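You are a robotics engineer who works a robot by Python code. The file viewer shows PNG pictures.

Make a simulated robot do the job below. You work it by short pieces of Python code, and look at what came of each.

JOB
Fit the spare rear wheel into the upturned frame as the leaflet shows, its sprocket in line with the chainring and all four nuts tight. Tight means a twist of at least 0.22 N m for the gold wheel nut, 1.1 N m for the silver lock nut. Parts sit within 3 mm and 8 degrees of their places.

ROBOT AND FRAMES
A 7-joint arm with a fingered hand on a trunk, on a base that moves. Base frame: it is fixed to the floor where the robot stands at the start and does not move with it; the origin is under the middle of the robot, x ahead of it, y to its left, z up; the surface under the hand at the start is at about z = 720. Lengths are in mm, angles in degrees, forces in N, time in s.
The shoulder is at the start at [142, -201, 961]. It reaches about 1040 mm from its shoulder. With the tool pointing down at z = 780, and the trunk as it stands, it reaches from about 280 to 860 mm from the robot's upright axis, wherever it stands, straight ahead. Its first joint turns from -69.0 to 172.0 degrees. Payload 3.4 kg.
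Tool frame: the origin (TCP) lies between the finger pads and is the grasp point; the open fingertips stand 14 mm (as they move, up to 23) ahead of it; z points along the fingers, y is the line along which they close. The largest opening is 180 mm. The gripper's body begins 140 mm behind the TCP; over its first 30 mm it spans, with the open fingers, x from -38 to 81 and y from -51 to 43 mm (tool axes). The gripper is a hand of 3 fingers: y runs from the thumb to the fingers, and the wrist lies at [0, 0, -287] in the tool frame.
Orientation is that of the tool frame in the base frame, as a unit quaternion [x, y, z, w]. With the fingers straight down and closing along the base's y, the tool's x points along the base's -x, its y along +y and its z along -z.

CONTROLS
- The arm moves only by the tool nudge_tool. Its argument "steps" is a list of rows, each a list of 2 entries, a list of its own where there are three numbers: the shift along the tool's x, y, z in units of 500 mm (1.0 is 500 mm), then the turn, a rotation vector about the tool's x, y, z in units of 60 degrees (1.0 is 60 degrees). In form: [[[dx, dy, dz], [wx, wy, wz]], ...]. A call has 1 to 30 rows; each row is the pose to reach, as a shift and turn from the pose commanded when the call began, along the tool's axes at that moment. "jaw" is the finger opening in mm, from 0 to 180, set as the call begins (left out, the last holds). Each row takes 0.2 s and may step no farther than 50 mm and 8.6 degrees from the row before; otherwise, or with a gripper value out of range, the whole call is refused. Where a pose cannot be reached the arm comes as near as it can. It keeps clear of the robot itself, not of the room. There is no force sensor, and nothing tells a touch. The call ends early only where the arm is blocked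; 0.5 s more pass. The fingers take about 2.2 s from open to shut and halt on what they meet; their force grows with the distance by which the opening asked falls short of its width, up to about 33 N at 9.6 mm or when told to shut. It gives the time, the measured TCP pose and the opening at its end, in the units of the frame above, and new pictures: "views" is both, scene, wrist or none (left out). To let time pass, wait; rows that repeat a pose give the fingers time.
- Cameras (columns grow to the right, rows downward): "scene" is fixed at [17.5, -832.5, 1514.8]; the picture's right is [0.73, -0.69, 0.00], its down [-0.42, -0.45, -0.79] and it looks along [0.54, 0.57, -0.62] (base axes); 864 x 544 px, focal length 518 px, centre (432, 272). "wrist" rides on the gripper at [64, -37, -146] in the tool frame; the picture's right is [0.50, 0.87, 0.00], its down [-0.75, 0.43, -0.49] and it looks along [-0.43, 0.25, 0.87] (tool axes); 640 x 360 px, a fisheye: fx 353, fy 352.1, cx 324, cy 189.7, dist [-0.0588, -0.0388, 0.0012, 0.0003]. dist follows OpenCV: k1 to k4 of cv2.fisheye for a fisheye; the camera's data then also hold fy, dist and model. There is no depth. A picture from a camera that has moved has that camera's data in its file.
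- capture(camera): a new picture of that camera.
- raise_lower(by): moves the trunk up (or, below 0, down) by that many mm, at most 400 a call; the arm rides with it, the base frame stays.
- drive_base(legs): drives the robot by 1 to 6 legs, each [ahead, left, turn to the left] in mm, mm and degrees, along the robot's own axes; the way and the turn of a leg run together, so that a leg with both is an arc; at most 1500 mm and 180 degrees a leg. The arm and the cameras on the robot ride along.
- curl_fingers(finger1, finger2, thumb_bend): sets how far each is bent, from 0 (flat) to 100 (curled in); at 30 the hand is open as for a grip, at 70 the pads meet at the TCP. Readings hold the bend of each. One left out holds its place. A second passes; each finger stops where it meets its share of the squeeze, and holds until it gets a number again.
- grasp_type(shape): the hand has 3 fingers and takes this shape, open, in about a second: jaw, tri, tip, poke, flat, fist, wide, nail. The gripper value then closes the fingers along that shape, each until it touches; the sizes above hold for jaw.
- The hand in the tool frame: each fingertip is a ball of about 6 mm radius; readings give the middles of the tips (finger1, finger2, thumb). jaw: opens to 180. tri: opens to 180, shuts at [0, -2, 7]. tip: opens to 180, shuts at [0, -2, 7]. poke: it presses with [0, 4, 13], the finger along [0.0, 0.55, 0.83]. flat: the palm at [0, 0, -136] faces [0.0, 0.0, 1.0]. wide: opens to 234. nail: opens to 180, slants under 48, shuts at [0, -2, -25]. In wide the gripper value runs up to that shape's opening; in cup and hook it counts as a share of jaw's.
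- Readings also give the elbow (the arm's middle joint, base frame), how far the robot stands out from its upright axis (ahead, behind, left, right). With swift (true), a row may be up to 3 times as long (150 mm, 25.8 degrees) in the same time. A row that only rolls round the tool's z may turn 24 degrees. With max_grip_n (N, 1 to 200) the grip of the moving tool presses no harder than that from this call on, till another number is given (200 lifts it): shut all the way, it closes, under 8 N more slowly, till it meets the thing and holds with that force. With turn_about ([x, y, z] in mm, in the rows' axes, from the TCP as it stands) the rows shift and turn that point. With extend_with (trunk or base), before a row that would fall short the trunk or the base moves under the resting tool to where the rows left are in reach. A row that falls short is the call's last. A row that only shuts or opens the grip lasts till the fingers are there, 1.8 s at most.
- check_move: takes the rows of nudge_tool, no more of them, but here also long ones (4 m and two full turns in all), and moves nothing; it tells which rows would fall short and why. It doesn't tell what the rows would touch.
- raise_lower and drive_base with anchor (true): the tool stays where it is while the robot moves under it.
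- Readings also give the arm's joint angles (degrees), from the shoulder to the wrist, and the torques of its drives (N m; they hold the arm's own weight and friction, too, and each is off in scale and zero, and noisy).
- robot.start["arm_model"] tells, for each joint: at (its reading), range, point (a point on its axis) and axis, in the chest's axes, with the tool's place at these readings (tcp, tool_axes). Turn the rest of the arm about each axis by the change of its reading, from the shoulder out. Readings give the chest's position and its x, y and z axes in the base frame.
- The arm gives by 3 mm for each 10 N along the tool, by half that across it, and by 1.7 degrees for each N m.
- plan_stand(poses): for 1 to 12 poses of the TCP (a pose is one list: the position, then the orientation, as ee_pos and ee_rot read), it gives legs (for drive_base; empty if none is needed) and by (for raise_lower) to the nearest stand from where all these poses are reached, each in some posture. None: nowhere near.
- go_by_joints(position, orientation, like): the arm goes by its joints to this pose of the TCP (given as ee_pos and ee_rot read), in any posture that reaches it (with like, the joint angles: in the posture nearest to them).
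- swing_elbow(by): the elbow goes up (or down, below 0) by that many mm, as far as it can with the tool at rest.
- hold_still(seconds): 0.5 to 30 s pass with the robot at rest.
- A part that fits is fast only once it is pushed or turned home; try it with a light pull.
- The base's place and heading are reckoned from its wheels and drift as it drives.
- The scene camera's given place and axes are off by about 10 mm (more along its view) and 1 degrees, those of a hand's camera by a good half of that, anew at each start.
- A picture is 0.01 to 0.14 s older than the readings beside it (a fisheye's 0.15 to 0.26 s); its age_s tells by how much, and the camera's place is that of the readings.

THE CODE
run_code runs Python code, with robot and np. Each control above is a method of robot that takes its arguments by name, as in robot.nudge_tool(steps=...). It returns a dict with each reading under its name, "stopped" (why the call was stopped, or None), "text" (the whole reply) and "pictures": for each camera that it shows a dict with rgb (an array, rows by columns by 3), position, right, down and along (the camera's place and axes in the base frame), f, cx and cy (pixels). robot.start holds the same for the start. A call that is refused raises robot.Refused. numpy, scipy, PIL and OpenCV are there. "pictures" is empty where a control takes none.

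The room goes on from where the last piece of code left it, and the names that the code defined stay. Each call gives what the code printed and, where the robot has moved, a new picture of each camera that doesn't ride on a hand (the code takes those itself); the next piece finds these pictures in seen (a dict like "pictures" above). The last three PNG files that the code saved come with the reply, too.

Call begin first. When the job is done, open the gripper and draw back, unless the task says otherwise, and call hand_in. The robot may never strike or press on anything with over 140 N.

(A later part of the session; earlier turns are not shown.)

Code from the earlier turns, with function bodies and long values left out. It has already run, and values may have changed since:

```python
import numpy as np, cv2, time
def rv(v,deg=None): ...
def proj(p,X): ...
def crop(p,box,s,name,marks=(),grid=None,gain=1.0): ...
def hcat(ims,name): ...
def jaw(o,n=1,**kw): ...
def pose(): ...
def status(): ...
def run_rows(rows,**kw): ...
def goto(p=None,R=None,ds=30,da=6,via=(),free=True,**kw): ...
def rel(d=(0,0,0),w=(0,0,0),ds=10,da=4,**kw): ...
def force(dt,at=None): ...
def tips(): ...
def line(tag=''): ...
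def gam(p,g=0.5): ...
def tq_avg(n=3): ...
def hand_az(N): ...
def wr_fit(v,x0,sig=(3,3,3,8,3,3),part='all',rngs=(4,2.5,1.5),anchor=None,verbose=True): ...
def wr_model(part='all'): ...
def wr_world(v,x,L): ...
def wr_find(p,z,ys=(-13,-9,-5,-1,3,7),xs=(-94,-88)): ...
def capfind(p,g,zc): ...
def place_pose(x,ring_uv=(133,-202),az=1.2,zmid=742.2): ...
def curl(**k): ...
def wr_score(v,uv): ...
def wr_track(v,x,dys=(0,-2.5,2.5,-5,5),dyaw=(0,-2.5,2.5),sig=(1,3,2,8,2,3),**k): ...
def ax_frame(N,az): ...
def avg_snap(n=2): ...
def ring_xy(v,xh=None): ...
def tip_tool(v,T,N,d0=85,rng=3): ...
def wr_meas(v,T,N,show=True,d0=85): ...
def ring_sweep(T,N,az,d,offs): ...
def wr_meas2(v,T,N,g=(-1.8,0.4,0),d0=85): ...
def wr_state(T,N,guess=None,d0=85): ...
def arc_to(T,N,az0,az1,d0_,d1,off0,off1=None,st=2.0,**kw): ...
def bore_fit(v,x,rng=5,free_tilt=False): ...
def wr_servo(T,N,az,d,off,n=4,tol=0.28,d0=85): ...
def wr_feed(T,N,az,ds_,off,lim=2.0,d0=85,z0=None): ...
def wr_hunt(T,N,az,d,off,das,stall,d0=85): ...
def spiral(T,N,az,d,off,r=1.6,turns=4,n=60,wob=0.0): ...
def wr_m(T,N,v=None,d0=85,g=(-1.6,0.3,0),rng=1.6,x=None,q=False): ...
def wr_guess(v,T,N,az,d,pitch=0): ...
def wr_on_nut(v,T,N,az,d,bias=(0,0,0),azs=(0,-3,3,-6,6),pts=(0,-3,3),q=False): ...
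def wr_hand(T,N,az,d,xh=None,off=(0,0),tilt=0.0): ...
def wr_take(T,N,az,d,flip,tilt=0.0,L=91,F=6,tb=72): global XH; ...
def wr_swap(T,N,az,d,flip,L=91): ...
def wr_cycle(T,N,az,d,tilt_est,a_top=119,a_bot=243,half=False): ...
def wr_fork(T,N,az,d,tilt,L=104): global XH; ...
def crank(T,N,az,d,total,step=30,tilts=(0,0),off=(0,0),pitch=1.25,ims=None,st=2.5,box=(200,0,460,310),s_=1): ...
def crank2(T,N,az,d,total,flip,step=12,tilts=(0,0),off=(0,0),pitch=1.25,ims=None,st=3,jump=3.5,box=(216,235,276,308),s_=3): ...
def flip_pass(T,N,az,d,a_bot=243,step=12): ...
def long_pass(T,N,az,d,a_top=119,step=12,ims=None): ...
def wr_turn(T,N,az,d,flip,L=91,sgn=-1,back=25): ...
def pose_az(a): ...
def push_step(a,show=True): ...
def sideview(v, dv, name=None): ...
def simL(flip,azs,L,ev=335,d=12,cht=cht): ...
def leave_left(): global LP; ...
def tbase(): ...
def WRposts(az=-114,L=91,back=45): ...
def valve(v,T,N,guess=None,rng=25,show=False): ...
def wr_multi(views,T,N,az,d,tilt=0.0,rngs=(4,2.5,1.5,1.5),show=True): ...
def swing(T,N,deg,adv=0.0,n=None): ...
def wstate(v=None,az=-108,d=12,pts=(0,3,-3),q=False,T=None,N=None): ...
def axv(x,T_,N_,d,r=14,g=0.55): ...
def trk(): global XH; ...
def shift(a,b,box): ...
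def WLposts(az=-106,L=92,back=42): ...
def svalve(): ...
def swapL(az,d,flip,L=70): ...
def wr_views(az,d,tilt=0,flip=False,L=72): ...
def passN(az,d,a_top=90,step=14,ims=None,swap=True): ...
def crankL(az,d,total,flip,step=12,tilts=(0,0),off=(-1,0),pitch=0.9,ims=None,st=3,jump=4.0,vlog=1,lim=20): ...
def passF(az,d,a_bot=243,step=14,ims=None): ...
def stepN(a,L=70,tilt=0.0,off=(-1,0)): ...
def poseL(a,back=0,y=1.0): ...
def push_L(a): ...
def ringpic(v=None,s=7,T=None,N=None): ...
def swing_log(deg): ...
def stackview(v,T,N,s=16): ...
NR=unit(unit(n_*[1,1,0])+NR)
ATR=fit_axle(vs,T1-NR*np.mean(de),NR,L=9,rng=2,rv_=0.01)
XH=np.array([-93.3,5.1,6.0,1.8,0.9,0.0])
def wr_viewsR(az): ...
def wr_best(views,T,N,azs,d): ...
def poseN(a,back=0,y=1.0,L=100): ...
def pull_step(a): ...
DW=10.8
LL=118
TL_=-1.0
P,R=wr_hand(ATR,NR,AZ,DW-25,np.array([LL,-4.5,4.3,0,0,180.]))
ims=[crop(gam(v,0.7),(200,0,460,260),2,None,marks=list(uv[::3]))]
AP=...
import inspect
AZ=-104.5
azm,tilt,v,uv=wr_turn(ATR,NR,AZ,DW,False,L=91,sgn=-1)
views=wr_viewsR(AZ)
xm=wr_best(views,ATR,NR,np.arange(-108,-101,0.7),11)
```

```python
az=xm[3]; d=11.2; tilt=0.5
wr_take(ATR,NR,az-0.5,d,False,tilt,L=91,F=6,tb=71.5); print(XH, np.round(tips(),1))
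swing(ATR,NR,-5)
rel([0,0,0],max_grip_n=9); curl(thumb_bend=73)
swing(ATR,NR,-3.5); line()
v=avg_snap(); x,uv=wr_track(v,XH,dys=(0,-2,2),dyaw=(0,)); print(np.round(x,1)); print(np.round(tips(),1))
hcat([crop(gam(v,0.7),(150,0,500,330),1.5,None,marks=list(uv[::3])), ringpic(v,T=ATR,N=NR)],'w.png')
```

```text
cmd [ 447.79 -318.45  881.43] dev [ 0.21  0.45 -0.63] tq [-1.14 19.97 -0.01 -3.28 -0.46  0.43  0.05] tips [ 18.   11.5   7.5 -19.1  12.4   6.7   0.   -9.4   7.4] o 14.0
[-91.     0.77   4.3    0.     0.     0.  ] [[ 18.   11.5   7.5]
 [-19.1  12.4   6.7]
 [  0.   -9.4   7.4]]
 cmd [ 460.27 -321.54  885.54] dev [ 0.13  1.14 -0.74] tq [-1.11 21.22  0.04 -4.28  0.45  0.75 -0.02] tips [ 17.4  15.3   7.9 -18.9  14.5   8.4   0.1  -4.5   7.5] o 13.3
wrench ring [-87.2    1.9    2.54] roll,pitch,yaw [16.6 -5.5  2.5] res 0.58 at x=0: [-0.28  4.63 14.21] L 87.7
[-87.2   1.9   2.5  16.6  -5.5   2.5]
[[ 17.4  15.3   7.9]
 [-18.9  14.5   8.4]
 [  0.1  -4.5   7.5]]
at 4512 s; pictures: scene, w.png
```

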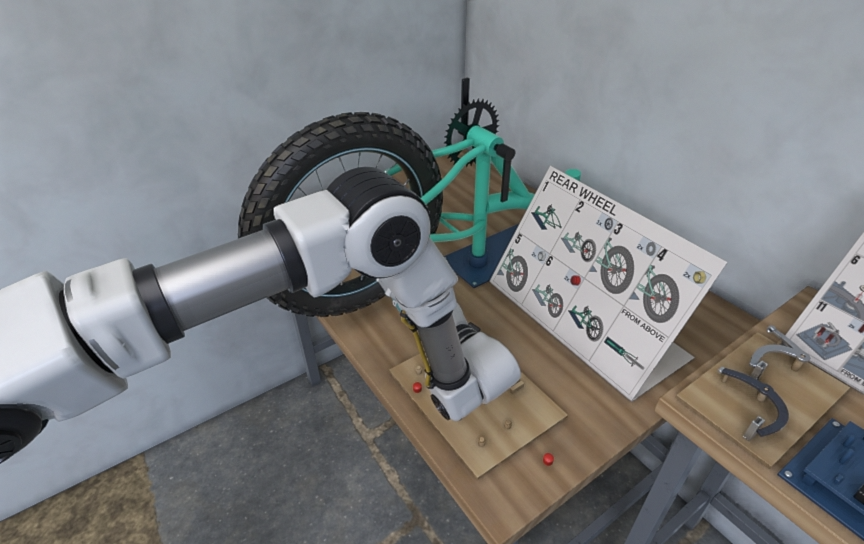

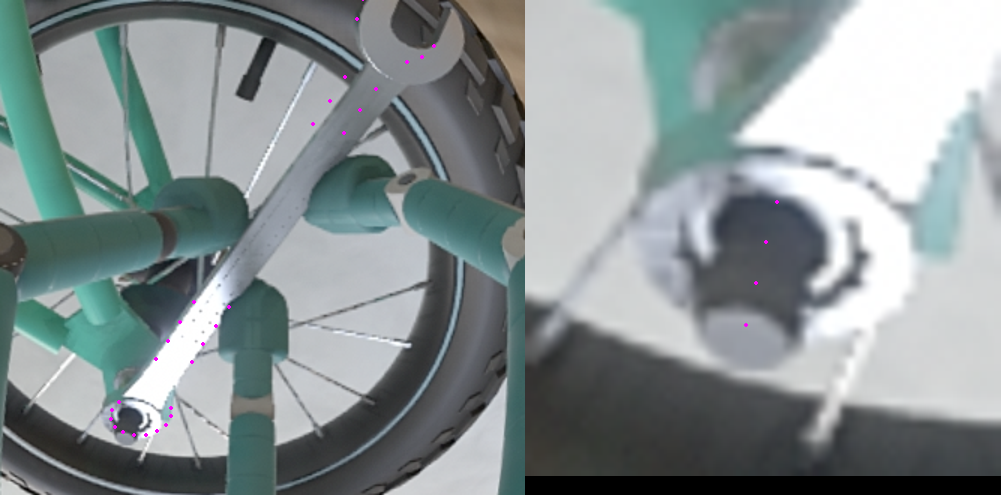

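```python
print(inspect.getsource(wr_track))
x,uv=wr_track(v,np.array([-93,4.5,6,2,1,0.]),dys=(0,-2,2),dyaw=(0,)); print(np.round(x,1))
hcat([crop(gam(v,0.7),(150,0,500,330),2,None,marks=list(uv[::3]))],'w.png')
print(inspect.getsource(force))
```

```text
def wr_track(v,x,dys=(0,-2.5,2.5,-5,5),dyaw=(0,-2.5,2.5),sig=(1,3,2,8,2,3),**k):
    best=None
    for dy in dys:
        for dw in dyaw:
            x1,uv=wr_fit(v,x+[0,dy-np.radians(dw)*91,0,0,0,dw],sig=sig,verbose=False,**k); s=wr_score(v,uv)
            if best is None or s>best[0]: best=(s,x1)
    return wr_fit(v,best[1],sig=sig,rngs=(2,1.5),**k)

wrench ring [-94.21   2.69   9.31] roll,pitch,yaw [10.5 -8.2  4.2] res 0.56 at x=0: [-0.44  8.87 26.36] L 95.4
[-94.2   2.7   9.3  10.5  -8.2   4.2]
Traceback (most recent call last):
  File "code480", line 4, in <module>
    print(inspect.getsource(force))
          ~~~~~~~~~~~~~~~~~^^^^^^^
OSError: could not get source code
at 4512 s; pictures: w.png
```

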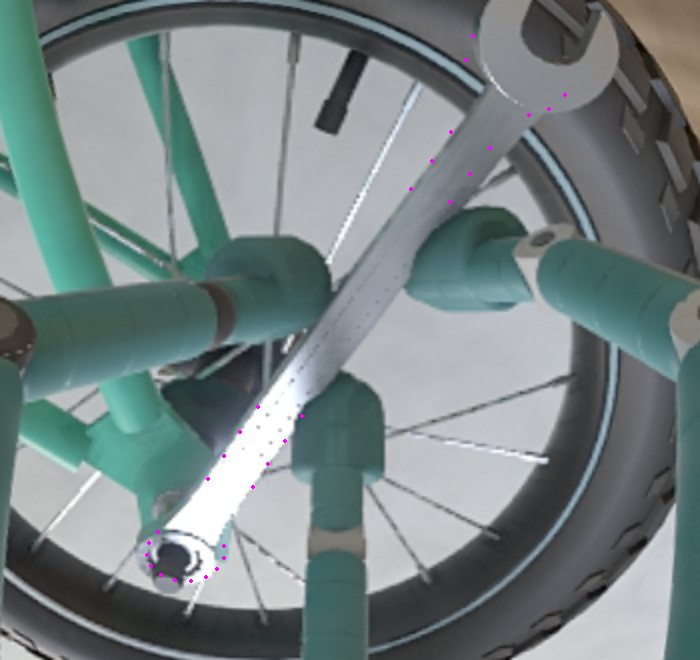

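```python
M,Nn=wr_model('all')
def wr_uv(v,x):
    Rw=rv([0,0,x[5]])@rv([0,x[4],0])@rv([x[3],0,0]); pts=(M@Rw.T+x[:3])@v['R'].T+v['P']; return proj(v,pts)
P,R=pose(); print('ring expected in tool',np.round(R.T@(ATR-NR*11.2-P),1))
res=[]
for x0 in ([-93,4.5,6,2,1,0],[-93,3,5,0,0,1],[-92,2,5,0,0,2],[-93,5,5,0,2,0]):
    x,uv=wr_fit(v,np.array(x0,float),sig=(1,2,1,3,1,2),rngs=(3,2,1.5)); res.append((wr_score(v,uv),x,uv))
res.sort(key=lambda r:-r[0]); print([round(r[0],1) for r in res]); x=res[0][1]
hcat([crop(gam(v,0.9),(150,0,500,330),2,None,marks=list(wr_uv(v,np.array([-93,4.5,6,2,1,0.]))[::2])),crop(gam(v,0.9),(150,0,500,330),2,None,marks=list(res[0][2][::2]))],'w.png')
```

```text
ring expected in tool [-91.   -1.8   4.3]
wrench ring [-95.15   3.41   9.44] roll,pitch,yaw [ 9.5 -3.9  2. ] res 0.68 at x=0: [-0.21  6.08 19.38] L 95.4
wrench ring [-94.53   2.61   9.15] roll,pitch,yaw [ 8.8 -7.6  4. ] res 0.47 at x=0: [-0.42  8.59 25.15] L 95.6
wrench ring [-91.64   1.66   6.09] roll,pitch,yaw [10.1 -4.4  3.5] res 0.44 at x=0: [-0.23  6.7  16.66] L 92.1
wrench ring [-94.58   4.05   6.37] roll,pitch,yaw [14.2  7.4 -0.3] res 0.71 at x=0: [ 0.43  2.76 -2.54] L 95.4
[np.float32(18.9), np.float32(18.9), np.float32(16.4), np.float32(13.3)]
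at 4512 s; pictures: w.png
```

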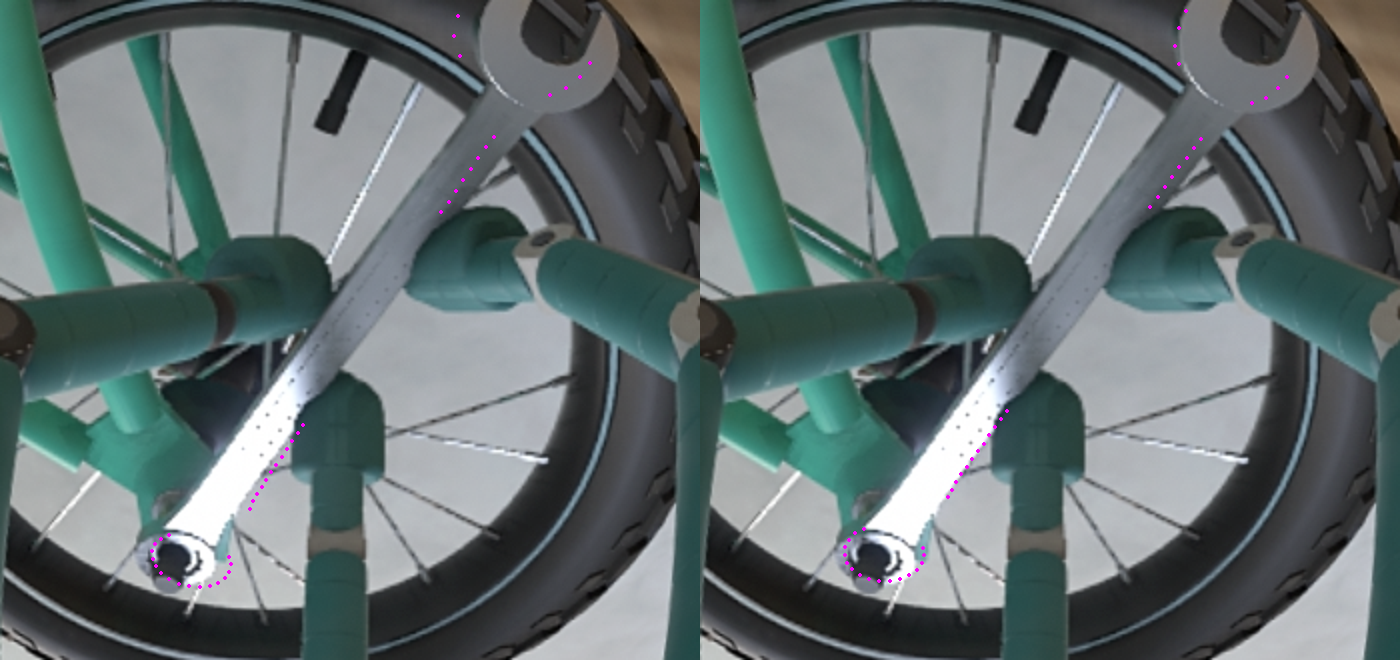

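```python
P,R=pose(); goto(P,R@rv([0,0,3.3]),ds=2,free=False); line()
P,R=pose(); run_rows([(P+NR*k,R) for k in (1,2.5,4.5,7,9)]); line()
v=avg_snap(); hcat([crop(gam(v,0.8),(150,0,500,330),1.5,None), ringpic(v,T=ATR,N=NR)],'w.png'); print(np.round(tips(),1))
```

```text
cmd [ 460.27 -321.54  885.54] dev [-0.27  0.94 -0.44] tq [-0.5  21.57  0.43 -4.46  0.4   0.99  0.09] tips [ 18.4  14.3   7.8 -18.4  15.    7.4   0.1  -4.5   7.5] o 12.5
 cmd [ 458.11 -330.27  885.54] dev [-0.71 -0.73  0.16] tq [-1.81 21.6  -0.67 -4.28  0.7   0.79  0.  ] tips [ 19.3  11.    7.5 -20.1  12.1   6.   -0.1   0.5   5.4] o 6.8
[[ 19.3  11.    7.5]
 [-20.1  12.1   6. ]
 [ -0.1   0.5   5.4]]
at 4515 s; pictures: scene, w.png
```

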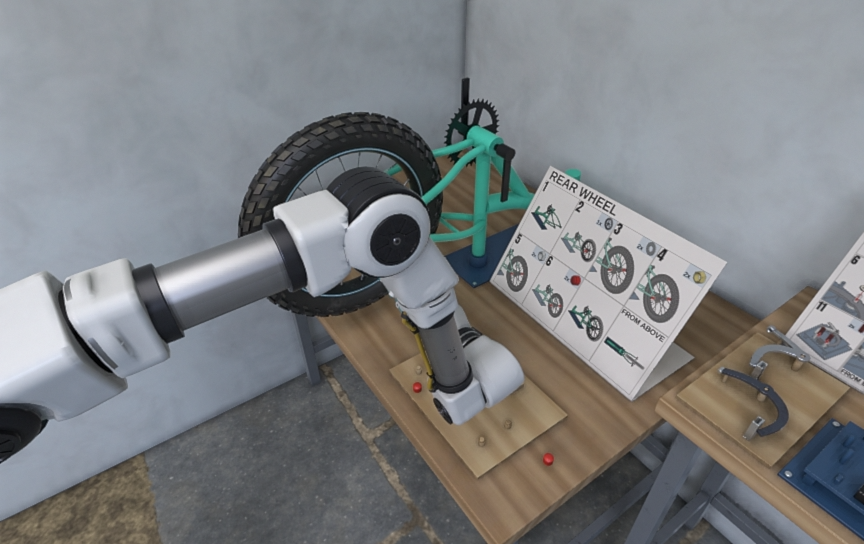

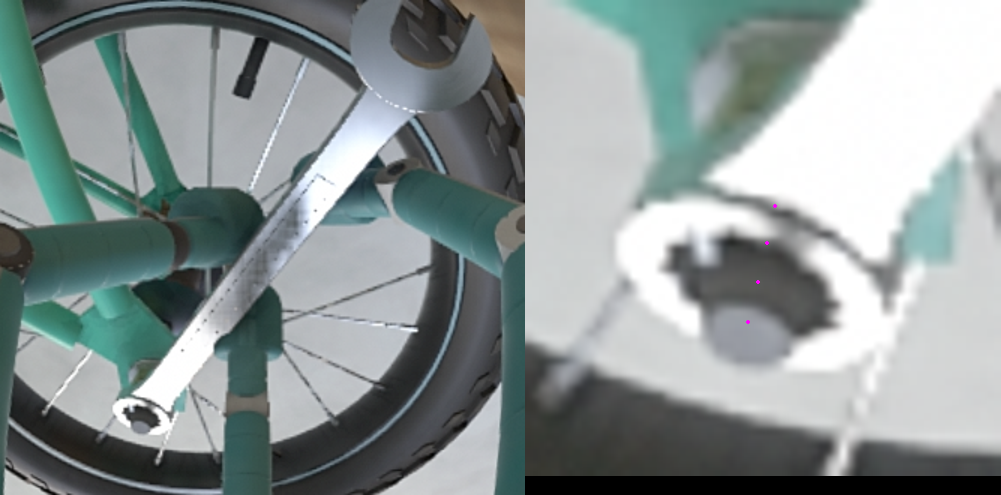

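```python
import io,contextlib
res=[]
for z0 in (9,12):
  for pit in (8,13,18):
    for ro in (-25,0,25):
        with contextlib.redirect_stdout(io.StringIO()): x,uv=wr_fit(v,np.array([-91,3,z0,ro,pit,1.5]),sig=(1.5,3,3,15,5,3))
        res.append((wr_score(v,uv),x,uv))
res.sort(key=lambda r:-r[0])
for r in res[:6]: print(round(r[0],1),np.round(r[1],1))
hcat([crop(gam(v,0.9),(150,0,520,330),2,None,marks=list(res[i][2][::2])) for i in (0,1)],'w.png')
print(M.min(0),M.max(0))
```

```text
25.8 [-93.3   4.4  11.    5.   16.   -0.1]
25.4 [-93.6   5.   12.7   0.6  15.3   0. ]
25.0 [-87.9   3.3   6.    9.8  16.4  -0.2]
23.8 [-93.8   4.7  13.4  -6.6  14.    0.6]
23.7 [-94.    3.9  11.4 -19.9  12.    1.1]
23.2 [-92.2   3.6  10.  -20.5  10.5   1.5]
[-12.19 -16.1    0.3 ] [176.21  15.2    1.4 ]
at 4515 s; pictures: w.png
```

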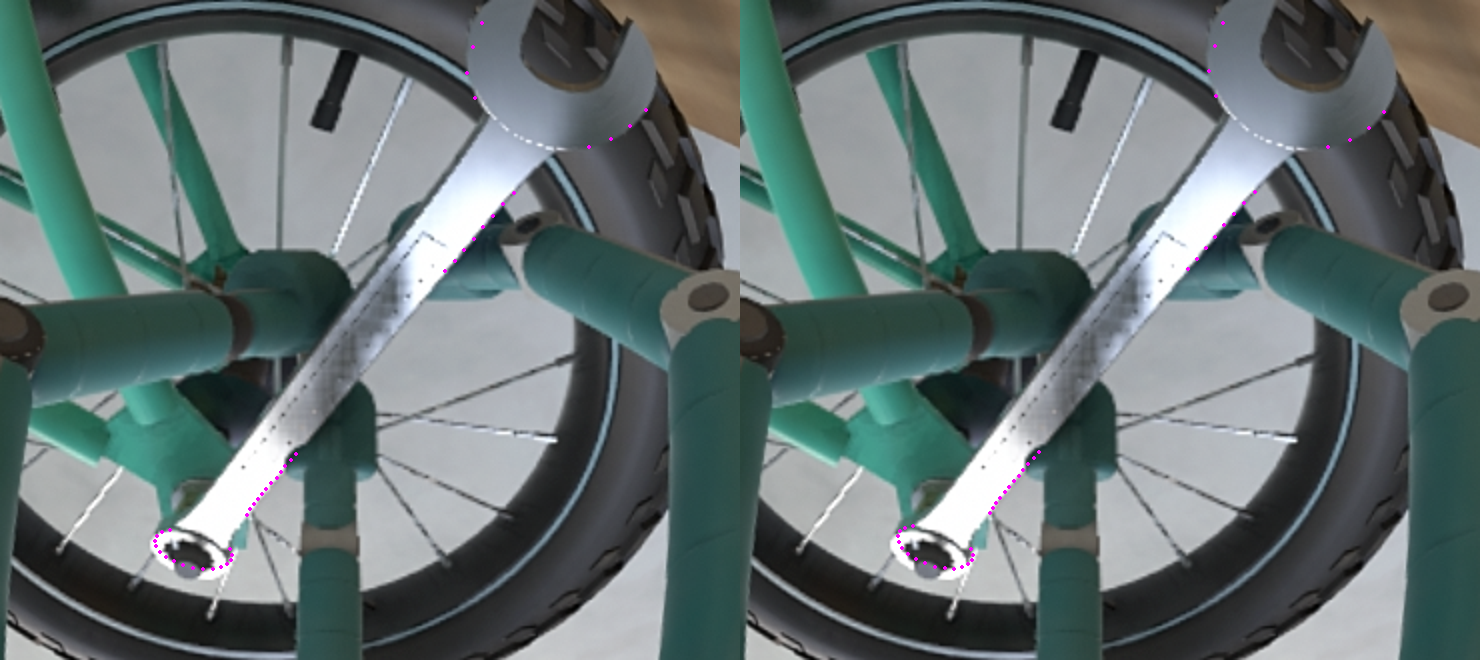

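```python
def wfit(v,x0,dz=(0,),dp=(0,-3,3),dr=(0,-15,15),sig=(1.5,3,3,15,5,3),dy=(0,)):
    res=[]
    for a in dz:
      for b in dp:
        for c in dr:
          for e in dy:
            with contextlib.redirect_stdout(io.StringIO()): x,uv=wr_fit(v,np.array(x0,float)+[0,e,a,c,b,0],sig=sig)
            res.append((wr_score(v,uv),x,uv))
    res.sort(key=lambda r:-r[0]); print('fit',round(res[0][0],1),np.round(res[0][1],1),'| 2nd',round(res[1][0],1),np.round(res[1][1],1)); return res[0][1],res[0][2]
P,R=pose(); run_rows([(P-NR*k,R) for k in (1,2,3,4,5,6,7,8)]); line()
v=avg_snap(); x,uv=wfit(v,[-93,4.4,4,5,12,0],dz=(0,4))
hcat([crop(gam(v,0.9),(150,0,520,330),1.5,None,marks=list(uv[::2])), ringpic(v,T=ATR,N=NR)],'w.png')
```

```text
cmd [ 460.03 -322.51  885.54] dev [ 0.17  0.81 -0.34] tq [-0.83 21.81  0.13 -4.9   0.54  0.76  0.12] tips [ 19.3  11.    7.5 -19.   12.    6.5  -0.1   0.5   5.4] o 6.9
fit 25.1 [-93.    5.    3.5  10.2  11.3  -0.1] | 2nd 25.1 [-93.1   5.1   3.9  10.8  11.2  -0. ]
at 4518 s; pictures: scene, w.png
```

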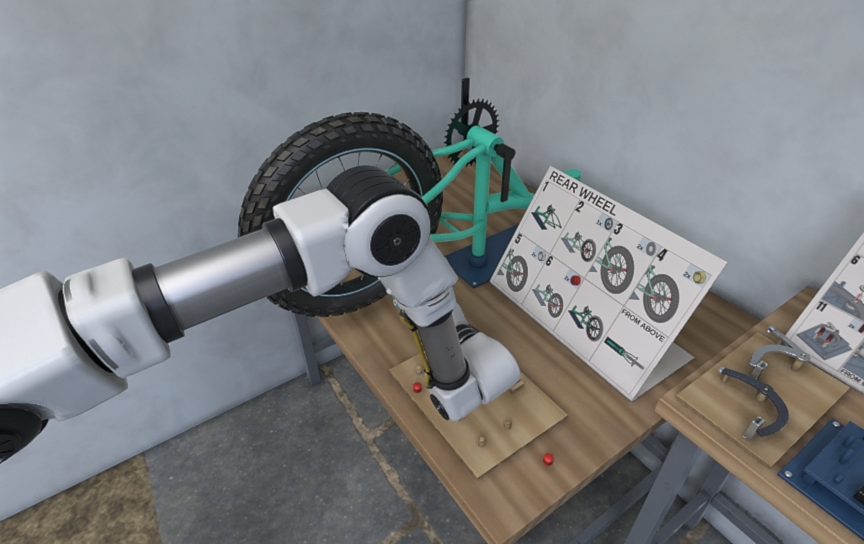

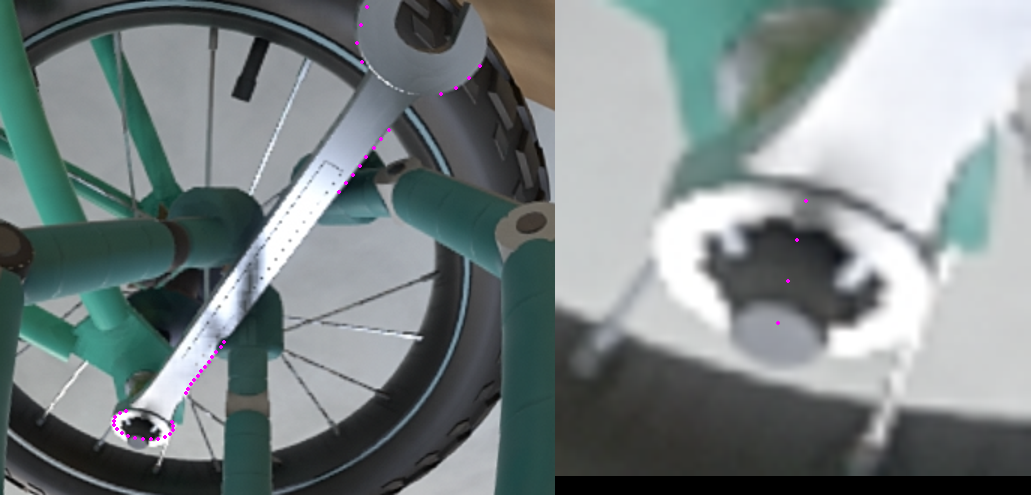

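```python
P,R=pose(); run_rows([(P-NR*k,R) for k in np.arange(1,15)]); line()
v=avg_snap(); x,uv=wfit(v,[-93,5,-10,8,2,0],dz=(0,4))
hcat([crop(gam(v,0.9),(120,0,520,360),1.4,None,marks=list(uv[::2])), ringpic(v,T=ATR,N=NR)],'w.png')
```

```text
cmd [ 463.39 -308.92  885.54] dev [-1.79 -0.98 -0.54] tq [-0.49 22.17  0.68 -3.88  0.36  0.65  0.03] tips [ 19.3  11.    7.5 -19.3  11.4   6.7  -0.1   0.5   5.4] o 6.8
fit 21.4 [-92.2   4.8 -10.5  16.5   5.8  -0.1] | 2nd 21.4 [-92.8   4.9 -10.2  12.8   4.2   0.3]
at 4521 s; pictures: scene, w.png
```

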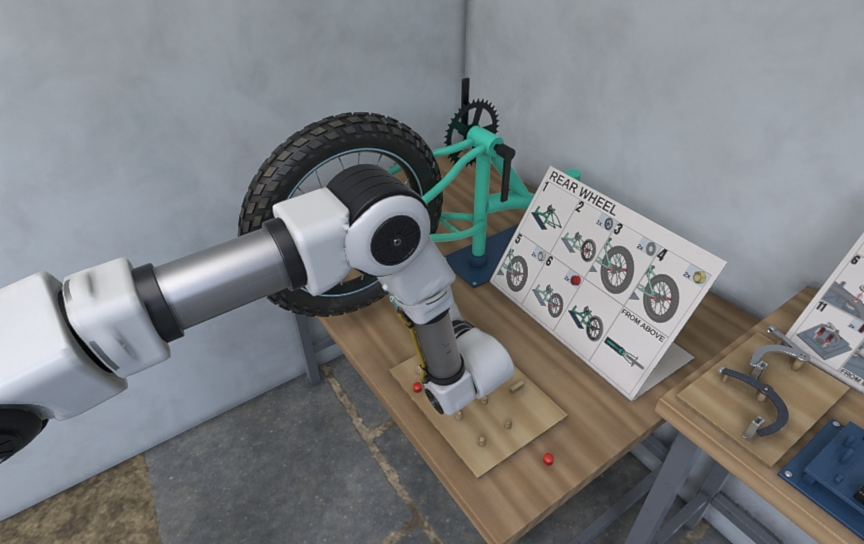

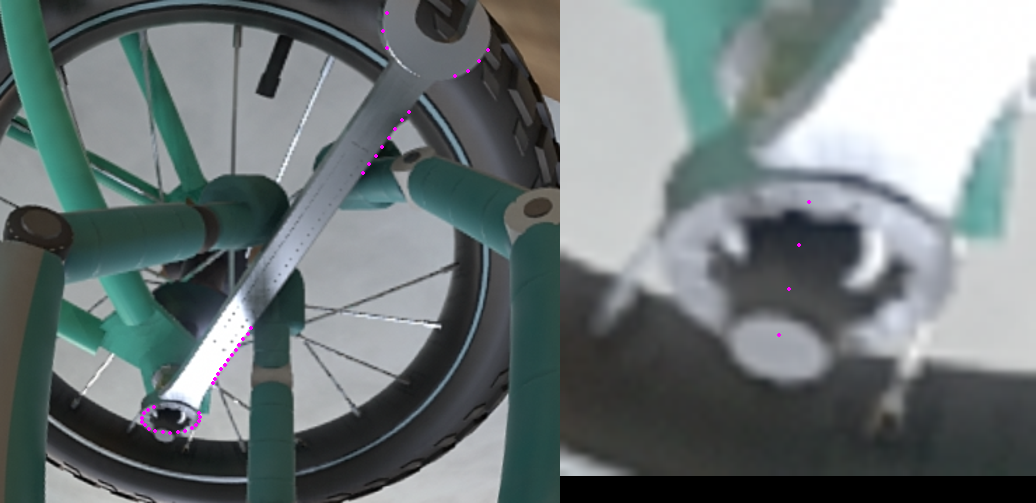

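```python
P,R=pose(); print('down in tool',np.round(R.T@[0,0,-1],2), hand_az(NR) if 0 else '')
t0=tips()[:,1].copy(); tot=0
for i in range(11):
    swing(ATR,NR,2.0,n=2); tot+=2; t=tips()[:,1]; P,R=pose(); g=R.T@[0,0,-1]
    print(tot,np.round(t,1),'down angle %.1f'%np.degrees(np.arctan2(g[1],g[0])))
    if np.abs(t-t0).max()>1.8 or np.degrees(np.arctan2(g[1],g[0]))<1: break
v=avg_snap(); x,uv=wfit(v,[-93,5,-10,8,2,0],dz=(0,4))
hcat([crop(gam(v,0.9),(120,0,520,360),1.4,None,marks=list(uv[::2])), ringpic(v,T=ATR,N=NR)],'w.png')
```

```text
down in tool [ 0.94  0.34 -0.01] 
2 [11.  11.4  0.5] down angle 17.8
4 [11.  11.4  0.5] down angle 15.8
6 [11.  11.4  0.5] down angle 13.8
8 [11.  11.4 -1.2] down angle 11.8
10 [11.  11.4  0.4] down angle 9.8
12 [11.  11.4 -0.5] down angle 7.8
14 [11.  11.4 -2.9] down angle 5.8
fit 17.3 [-92.    5.6 -13.   13.8   6.7  -2.2] | 2nd 16.7 [-92.4   5.6 -12.9  12.7   9.   -2.4]
at 4528 s; pictures: scene, w.png
```

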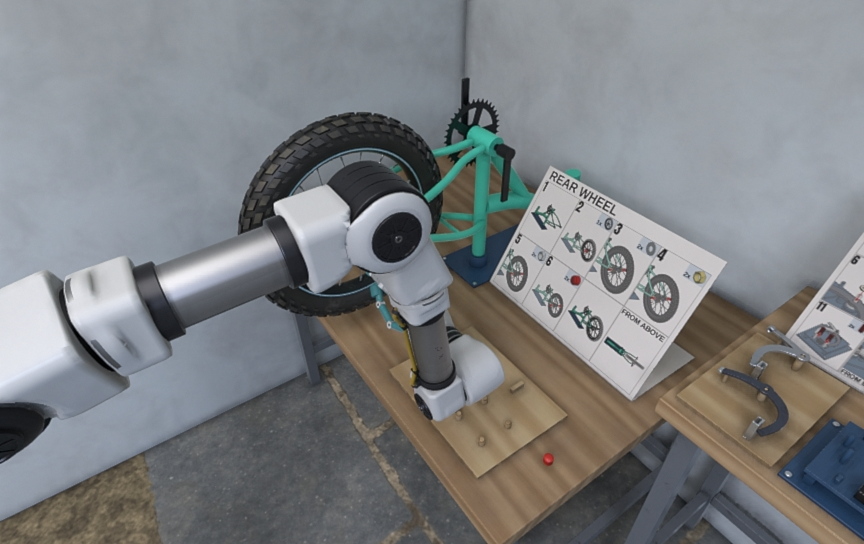

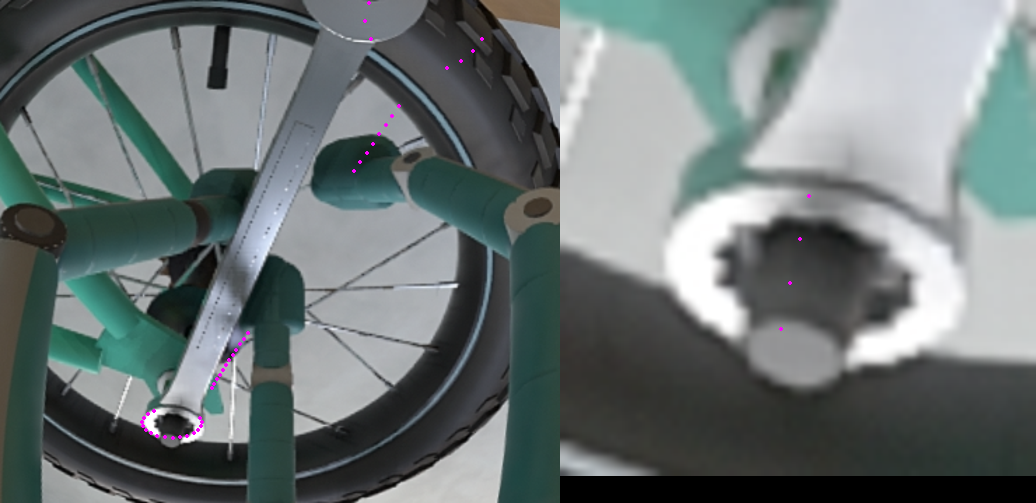

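```python
x,uv=wfit(v,[-93,5,-10,0,8,-7],dz=(0,-3),dp=(0,-5,5))
a=crop(gam(v,0.9),(120,0,520,360),1.2,None,marks=list(uv[::2]))
swing(ATR,NR,-7,n=7); line()
v=avg_snap(); x,uv=wfit(v,[-93,5,-10,8,4,0],dz=(0,4),dy=(0,-2))
hcat([a,crop(gam(v,0.9),(120,0,520,360),1.2,None,marks=list(uv[::2])), ringpic(v,T=ATR,N=NR)],'w.png')
```

```text
fit 25.1 [-92.8   6.9 -14.    3.5   4.6  -7.9] | 2nd 25.0 [-92.1   6.7 -14.6   3.7   5.7  -8. ]
 cmd [ 453.16 -306.39  882.01] dev [-1.06 -0.41 -1.21] tq [-1.26 21.24 -0.04 -4.69  0.44  0.8   0.03] tips [ 19.3  11.    7.5 -19.3  11.4   6.7   0.6  -1.7   5.1] o 8.1
fit 24.5 [-93.8   5.  -11.    3.8   1.1  -1.4] | 2nd 24.1 [-93.3   5.6  -8.1  10.6   5.6  -2.5]
at 4531 s; pictures: scene, w.png
```

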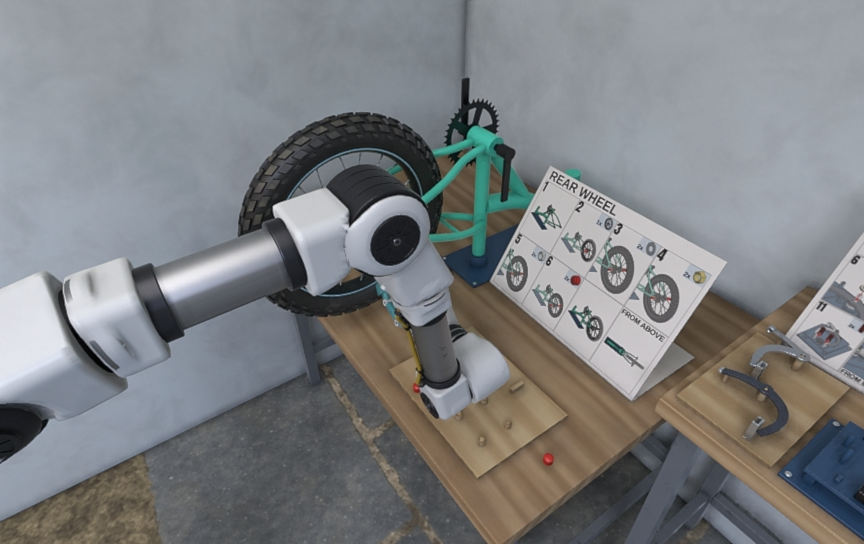

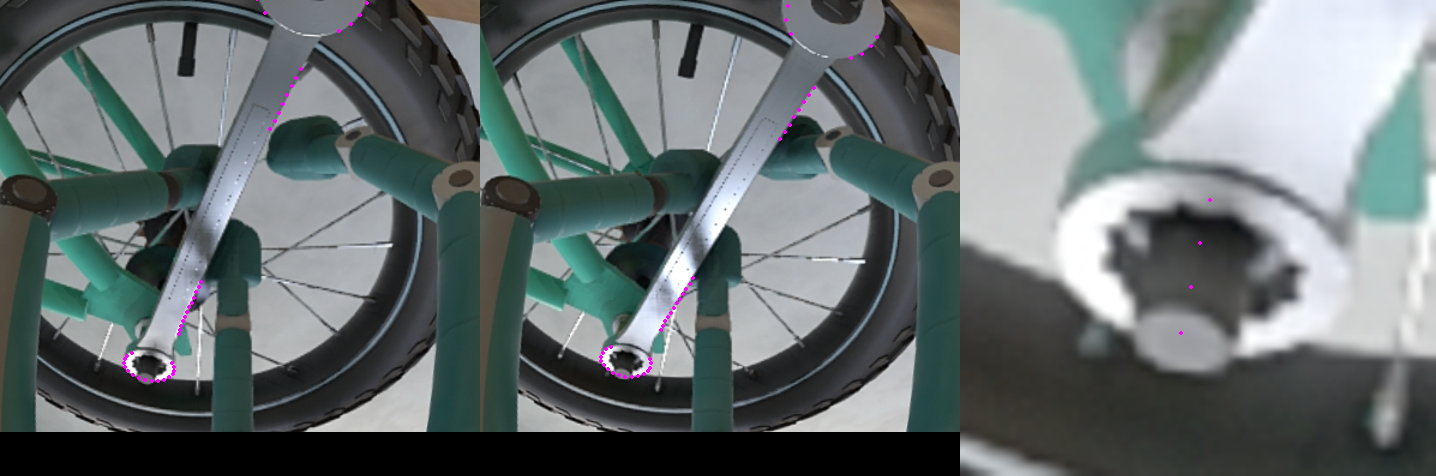

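```python
P,R=pose(); W=ax_frame(NR,0); 
Rw=R@rv([0,0,x[5]]); h=Rw[:,0]; AZ=np.degrees(np.arctan2(h@W[:,1],h@W[:,0])); print('az',AZ)
swing(ATR,NR,-1,n=2)
curl(thumb_bend=67); jaw(46); line()
v=avg_snap(); x,uv=wfit(v,x,dz=(0,3),dy=(0,),dp=(0,-3,3))
hcat([crop(gam(v,0.9),(120,0,520,360),1.4,None,marks=list(uv[::2])), ringpic(v,T=ATR,N=NR)],'w.png')
```

```text
az -104.19375835949752
 cmd [ 454.64 -306.75  882.44] dev [ 0.16  1.05 -0.24] tq [-0.45 21.35  0.41 -3.94  0.4   0.74 -0.01] tips [ 25.6  13.8   7.2 -24.9  14.2   6.6  -0.4 -28.6   7.8] o 45.8
fit 25.0 [-93.8   4.6 -12.5   3.9   2.2  -1.4] | 2nd 24.9 [-93.7   4.6 -12.7   3.9   2.7  -1.6]
at 4534 s; pictures: scene, w.png
```

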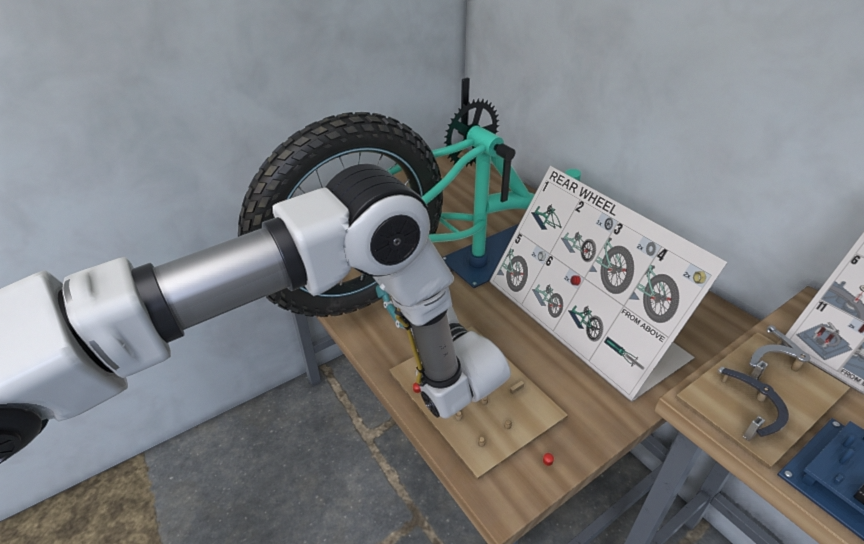

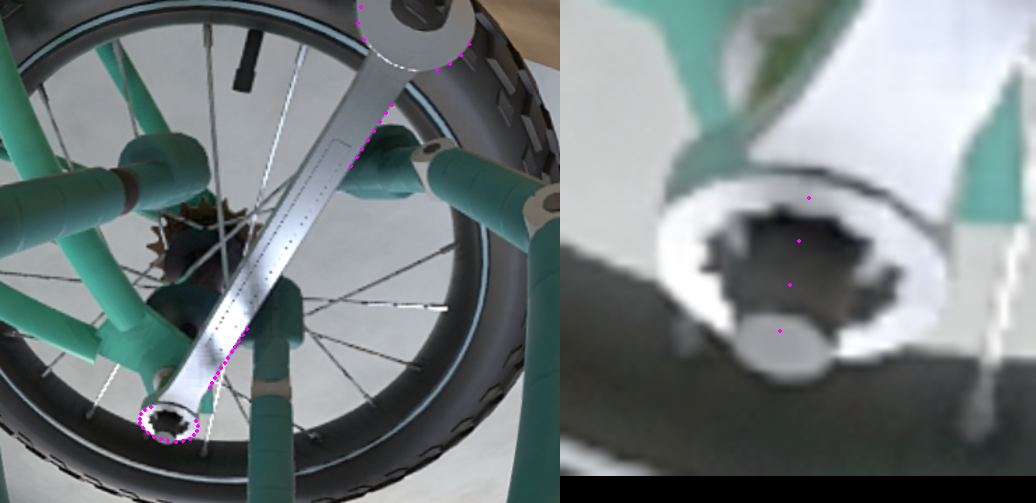

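```python
P,R=pose(); goto(P+R[:,1]*8,R,ds=2,free=False)
P,R=pose(); run_rows([(P+NR*k,R) for k in (3,7,12,17,22,27,32,37,42)])
P,R=pose(); print('ring exp',np.round(R.T@(ATR-NR*8-P),1))
views=wr_viewsR(AZ); xm=wr_best(views,ATR,NR,np.arange(-108,-101,0.7),8)
for v in views:
    x0=np.r_[v['R'].T@(ATR-NR*8-v['P'])+[-2.3,1.5,0],2,1,-1.4]
    x,uv=wfit(v,x0,dz=(0,-3,3),dp=(0,),dr=(0,-8,8),sig=(1.5,2,3,8,3,3))
    c=v['P']+v['R']@x[:3]; Rw=v['R']@rv([0,0,x[5]])@rv([0,x[4],0]); hh=c+Rw[:,0]*93
    print(' ring depth %.1f  handle depth %.1f'%((ATR-c)@NR,(ATR-hh)@NR))
```

```text
ring exp [-90.7  -4.6  30.1]
best off [-2.2  0.7] d 8.6 az -105.4 tilt -2.5 roll 0.7 1841
fit 21.9 [-93.2  -2.7  34.4   9.8   8.7  -2.6] | 2nd 21.8 [-93.2  -2.8  34.3   8.8   8.5  -2.6]
 ring depth 12.9  handle depth -0.4
fit 14.9 [-105.8   34.2   25.   -19.3   -0.9   -2.2] | 2nd 14.6 [-104.6   33.3   33.6    7.1    7.2   -3.3]
 ring depth 3.4  handle depth 5.5
fit 22.7 [-103.   -44.9   32.5   -1.1    8.1   -0.9] | 2nd 22.2 [-103.5  -44.3   32.1   13.5    8.1   -1. ]
 ring depth 10.4  handle depth -1.9
at 4543 s; pictures: scene, w.png
```

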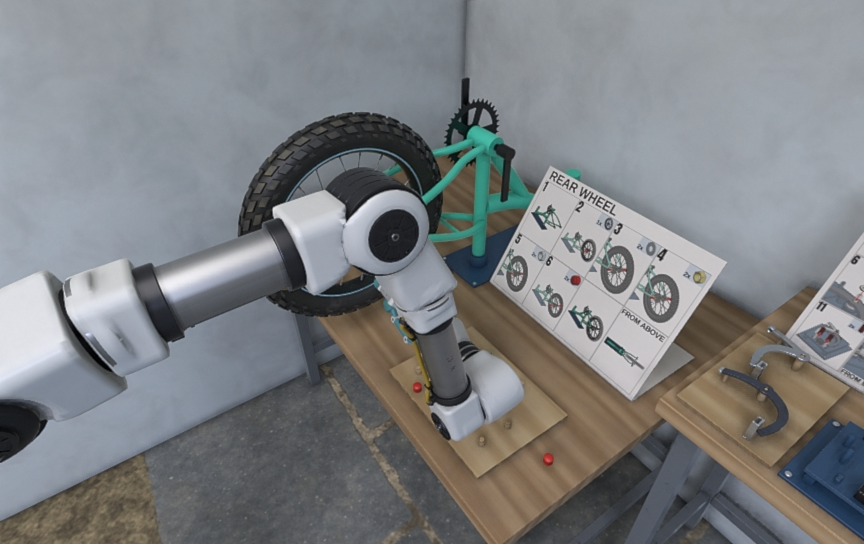

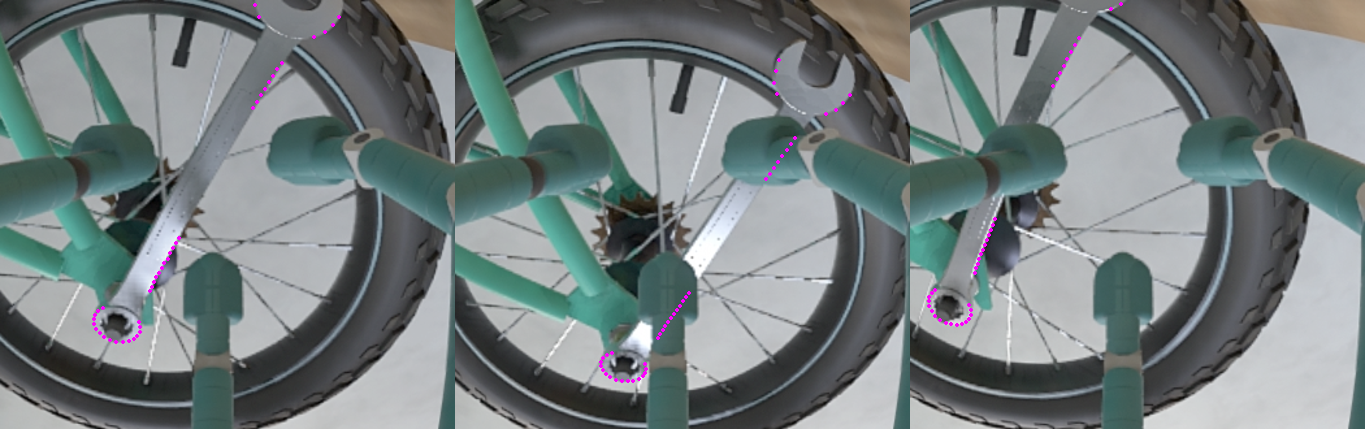

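```python
az=-105.2; d=6.9; tilt=-2.5
wr_take(ATR,NR,az-0.5,d,False,tilt,L=91,F=6,tb=71.5); print(XH, np.round(tips(),1))
v=avg_snap(); x,uv=wfit(v,[-93,0.5,6,2,0,0],dz=(0,-3,3),dp=(0,-3,3),dr=(0,),sig=(1.5,2,3,8,3,3))
hcat([crop(gam(v,0.9),(120,0,520,360),1.6,None,marks=list(uv[::2])), ringpic(v,T=ATR,N=NR)],'w.png')
```

```text
cmd [ 447.16 -327.63  882.14] dev [-0.46 -0.97  0.16] tq [-1.21 21.53  0.34 -2.87 -0.08  0.77  0.04] tips [ 19.   11.3   7.3 -19.5  10.8   6.3   0.4  -4.    6.3] o 9.4
[-91.     3.03   4.3    0.     0.     0.  ] [[ 19.   11.3   7.3]
 [-19.5  10.8   6.3]
 [  0.4  -4.    6.3]]
fit 21.7 [-92.6   0.    6.5   3.   -1.9   0.6] | 2nd 21.6 [-92.8   0.1   6.7   2.7  -2.3   0.7]
at 4550 s; pictures: scene, w.png
```

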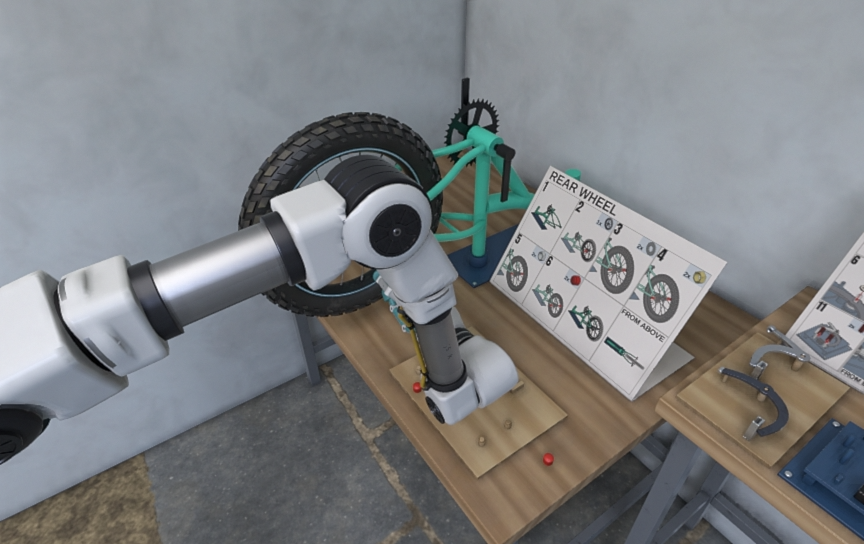

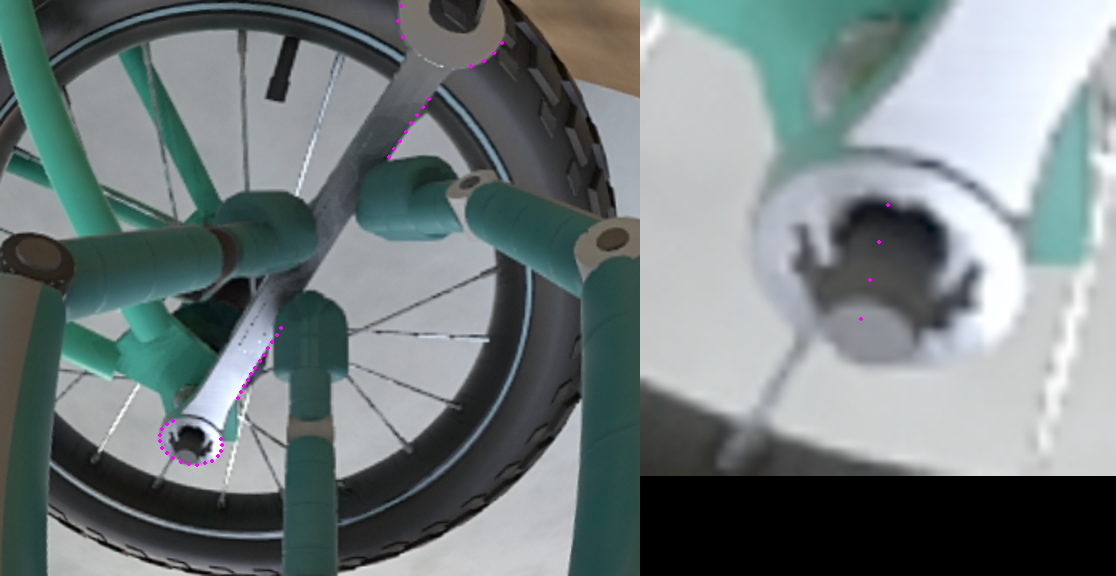

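```python
curl(thumb_bend=67); jaw(46); line()
P,R=pose(); goto(P+R[:,1]*2.7,R,ds=2,free=False)
views=[avg_snap()]; v=views[0]
x,uv=wfit(v,[-92.6,-2.7,6.5,2,-1,0.6],dz=(0,-3,3),dp=(0,-3,3),dr=(0,),sig=(1.5,2,3,8,3,3))
print('handle at x=0: y %.1f z %.1f'%(x[1]-x[0]*np.tan(np.radians(x[5])), x[2]+x[0]*np.tan(np.radians(x[4]))))
hcat([crop(gam(v,0.9),(120,0,520,360),1.6,None,marks=list(uv[::2])), ringpic(v,T=ATR,N=NR)],'w.png')
```

```text
cmd [ 447.16 -327.63  882.14] dev [-0.96 -0.77  0.26] tq [-1.03 20.79  0.01 -3.63  0.43  0.69  0.08] tips [ 25.   14.5   8.  -24.8  14.9   6.4   0.5 -29.5   7.9] o 44.2
fit 19.2 [-93.2  -3.    9.9   6.    1.1  -0.4] | 2nd 19.1 [-92.5  -3.9   6.1   4.1  -3.2   0.5]
handle at x=0: y -3.7 z 8.2
at 4553 s; pictures: scene, w.png
```

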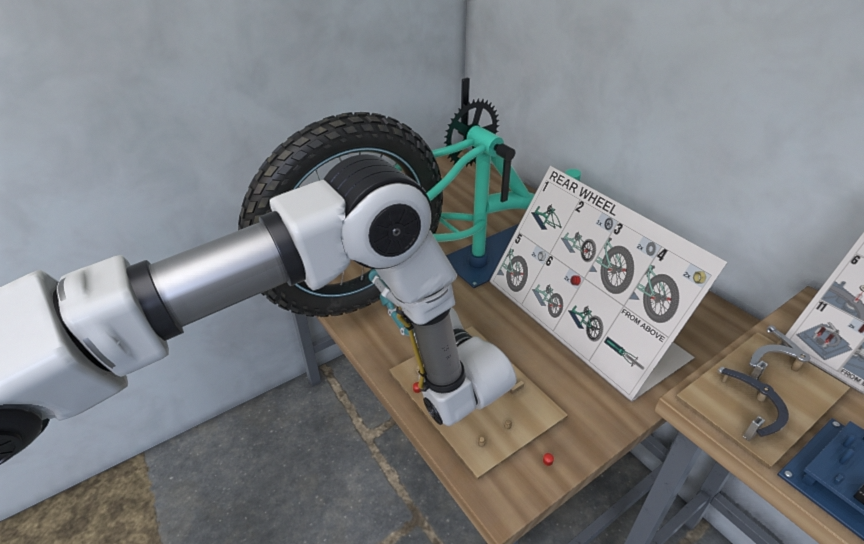

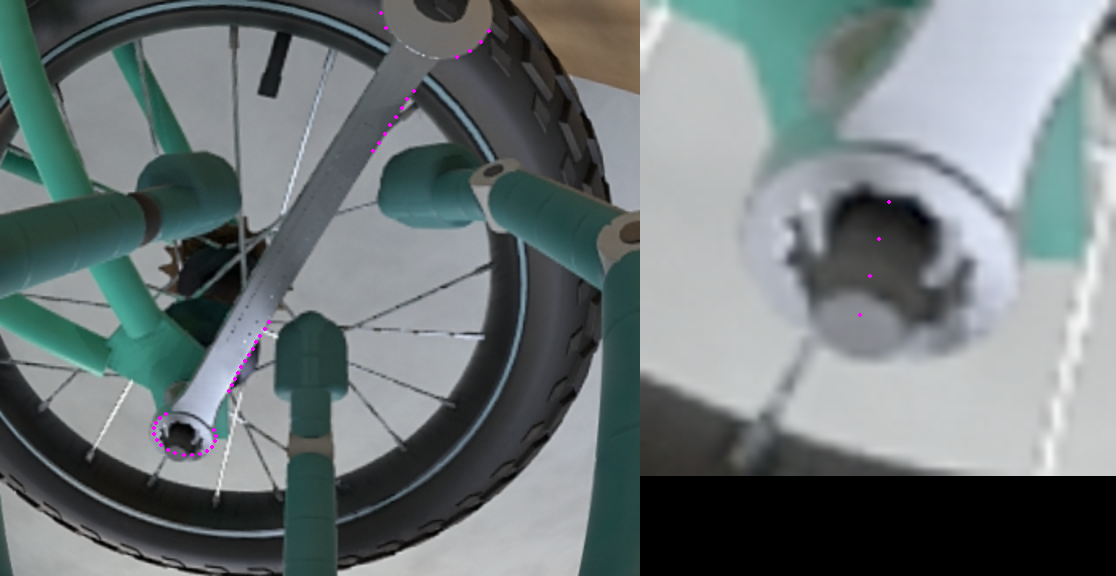

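```python
P,R=pose(); run_rows([(P+NR*k,R) for k in (3,8,14,20)])
P,R=wr_hand(ATR,NR,-105,10-25,np.array([-91,-4.5,4.3,0,0,0])); goto(P,R,ds=3,free=False)
views=wr_viewsR(-105); xm=wr_best(views,ATR,NR,np.arange(-108,-101,0.7),10)
xm2=wr_best(views,ATR,NR,np.arange(-106.5,-103,0.5),11.5)
for x in (xm,xm2): print('handle depth',x[2]+91*np.tan(np.radians(x[4])))
```

```text
best off [-1.7  0.5] d 9.1 az -105.0 tilt 0.9 roll 0.7 1781
best off [-1.7  0.5] d 13.7 az -105.1 tilt -0.7 roll -2.3 1715
handle depth 10.540689900608832
handle depth 12.555106620425253
at 4561 s; pictures: scene, w.png
```

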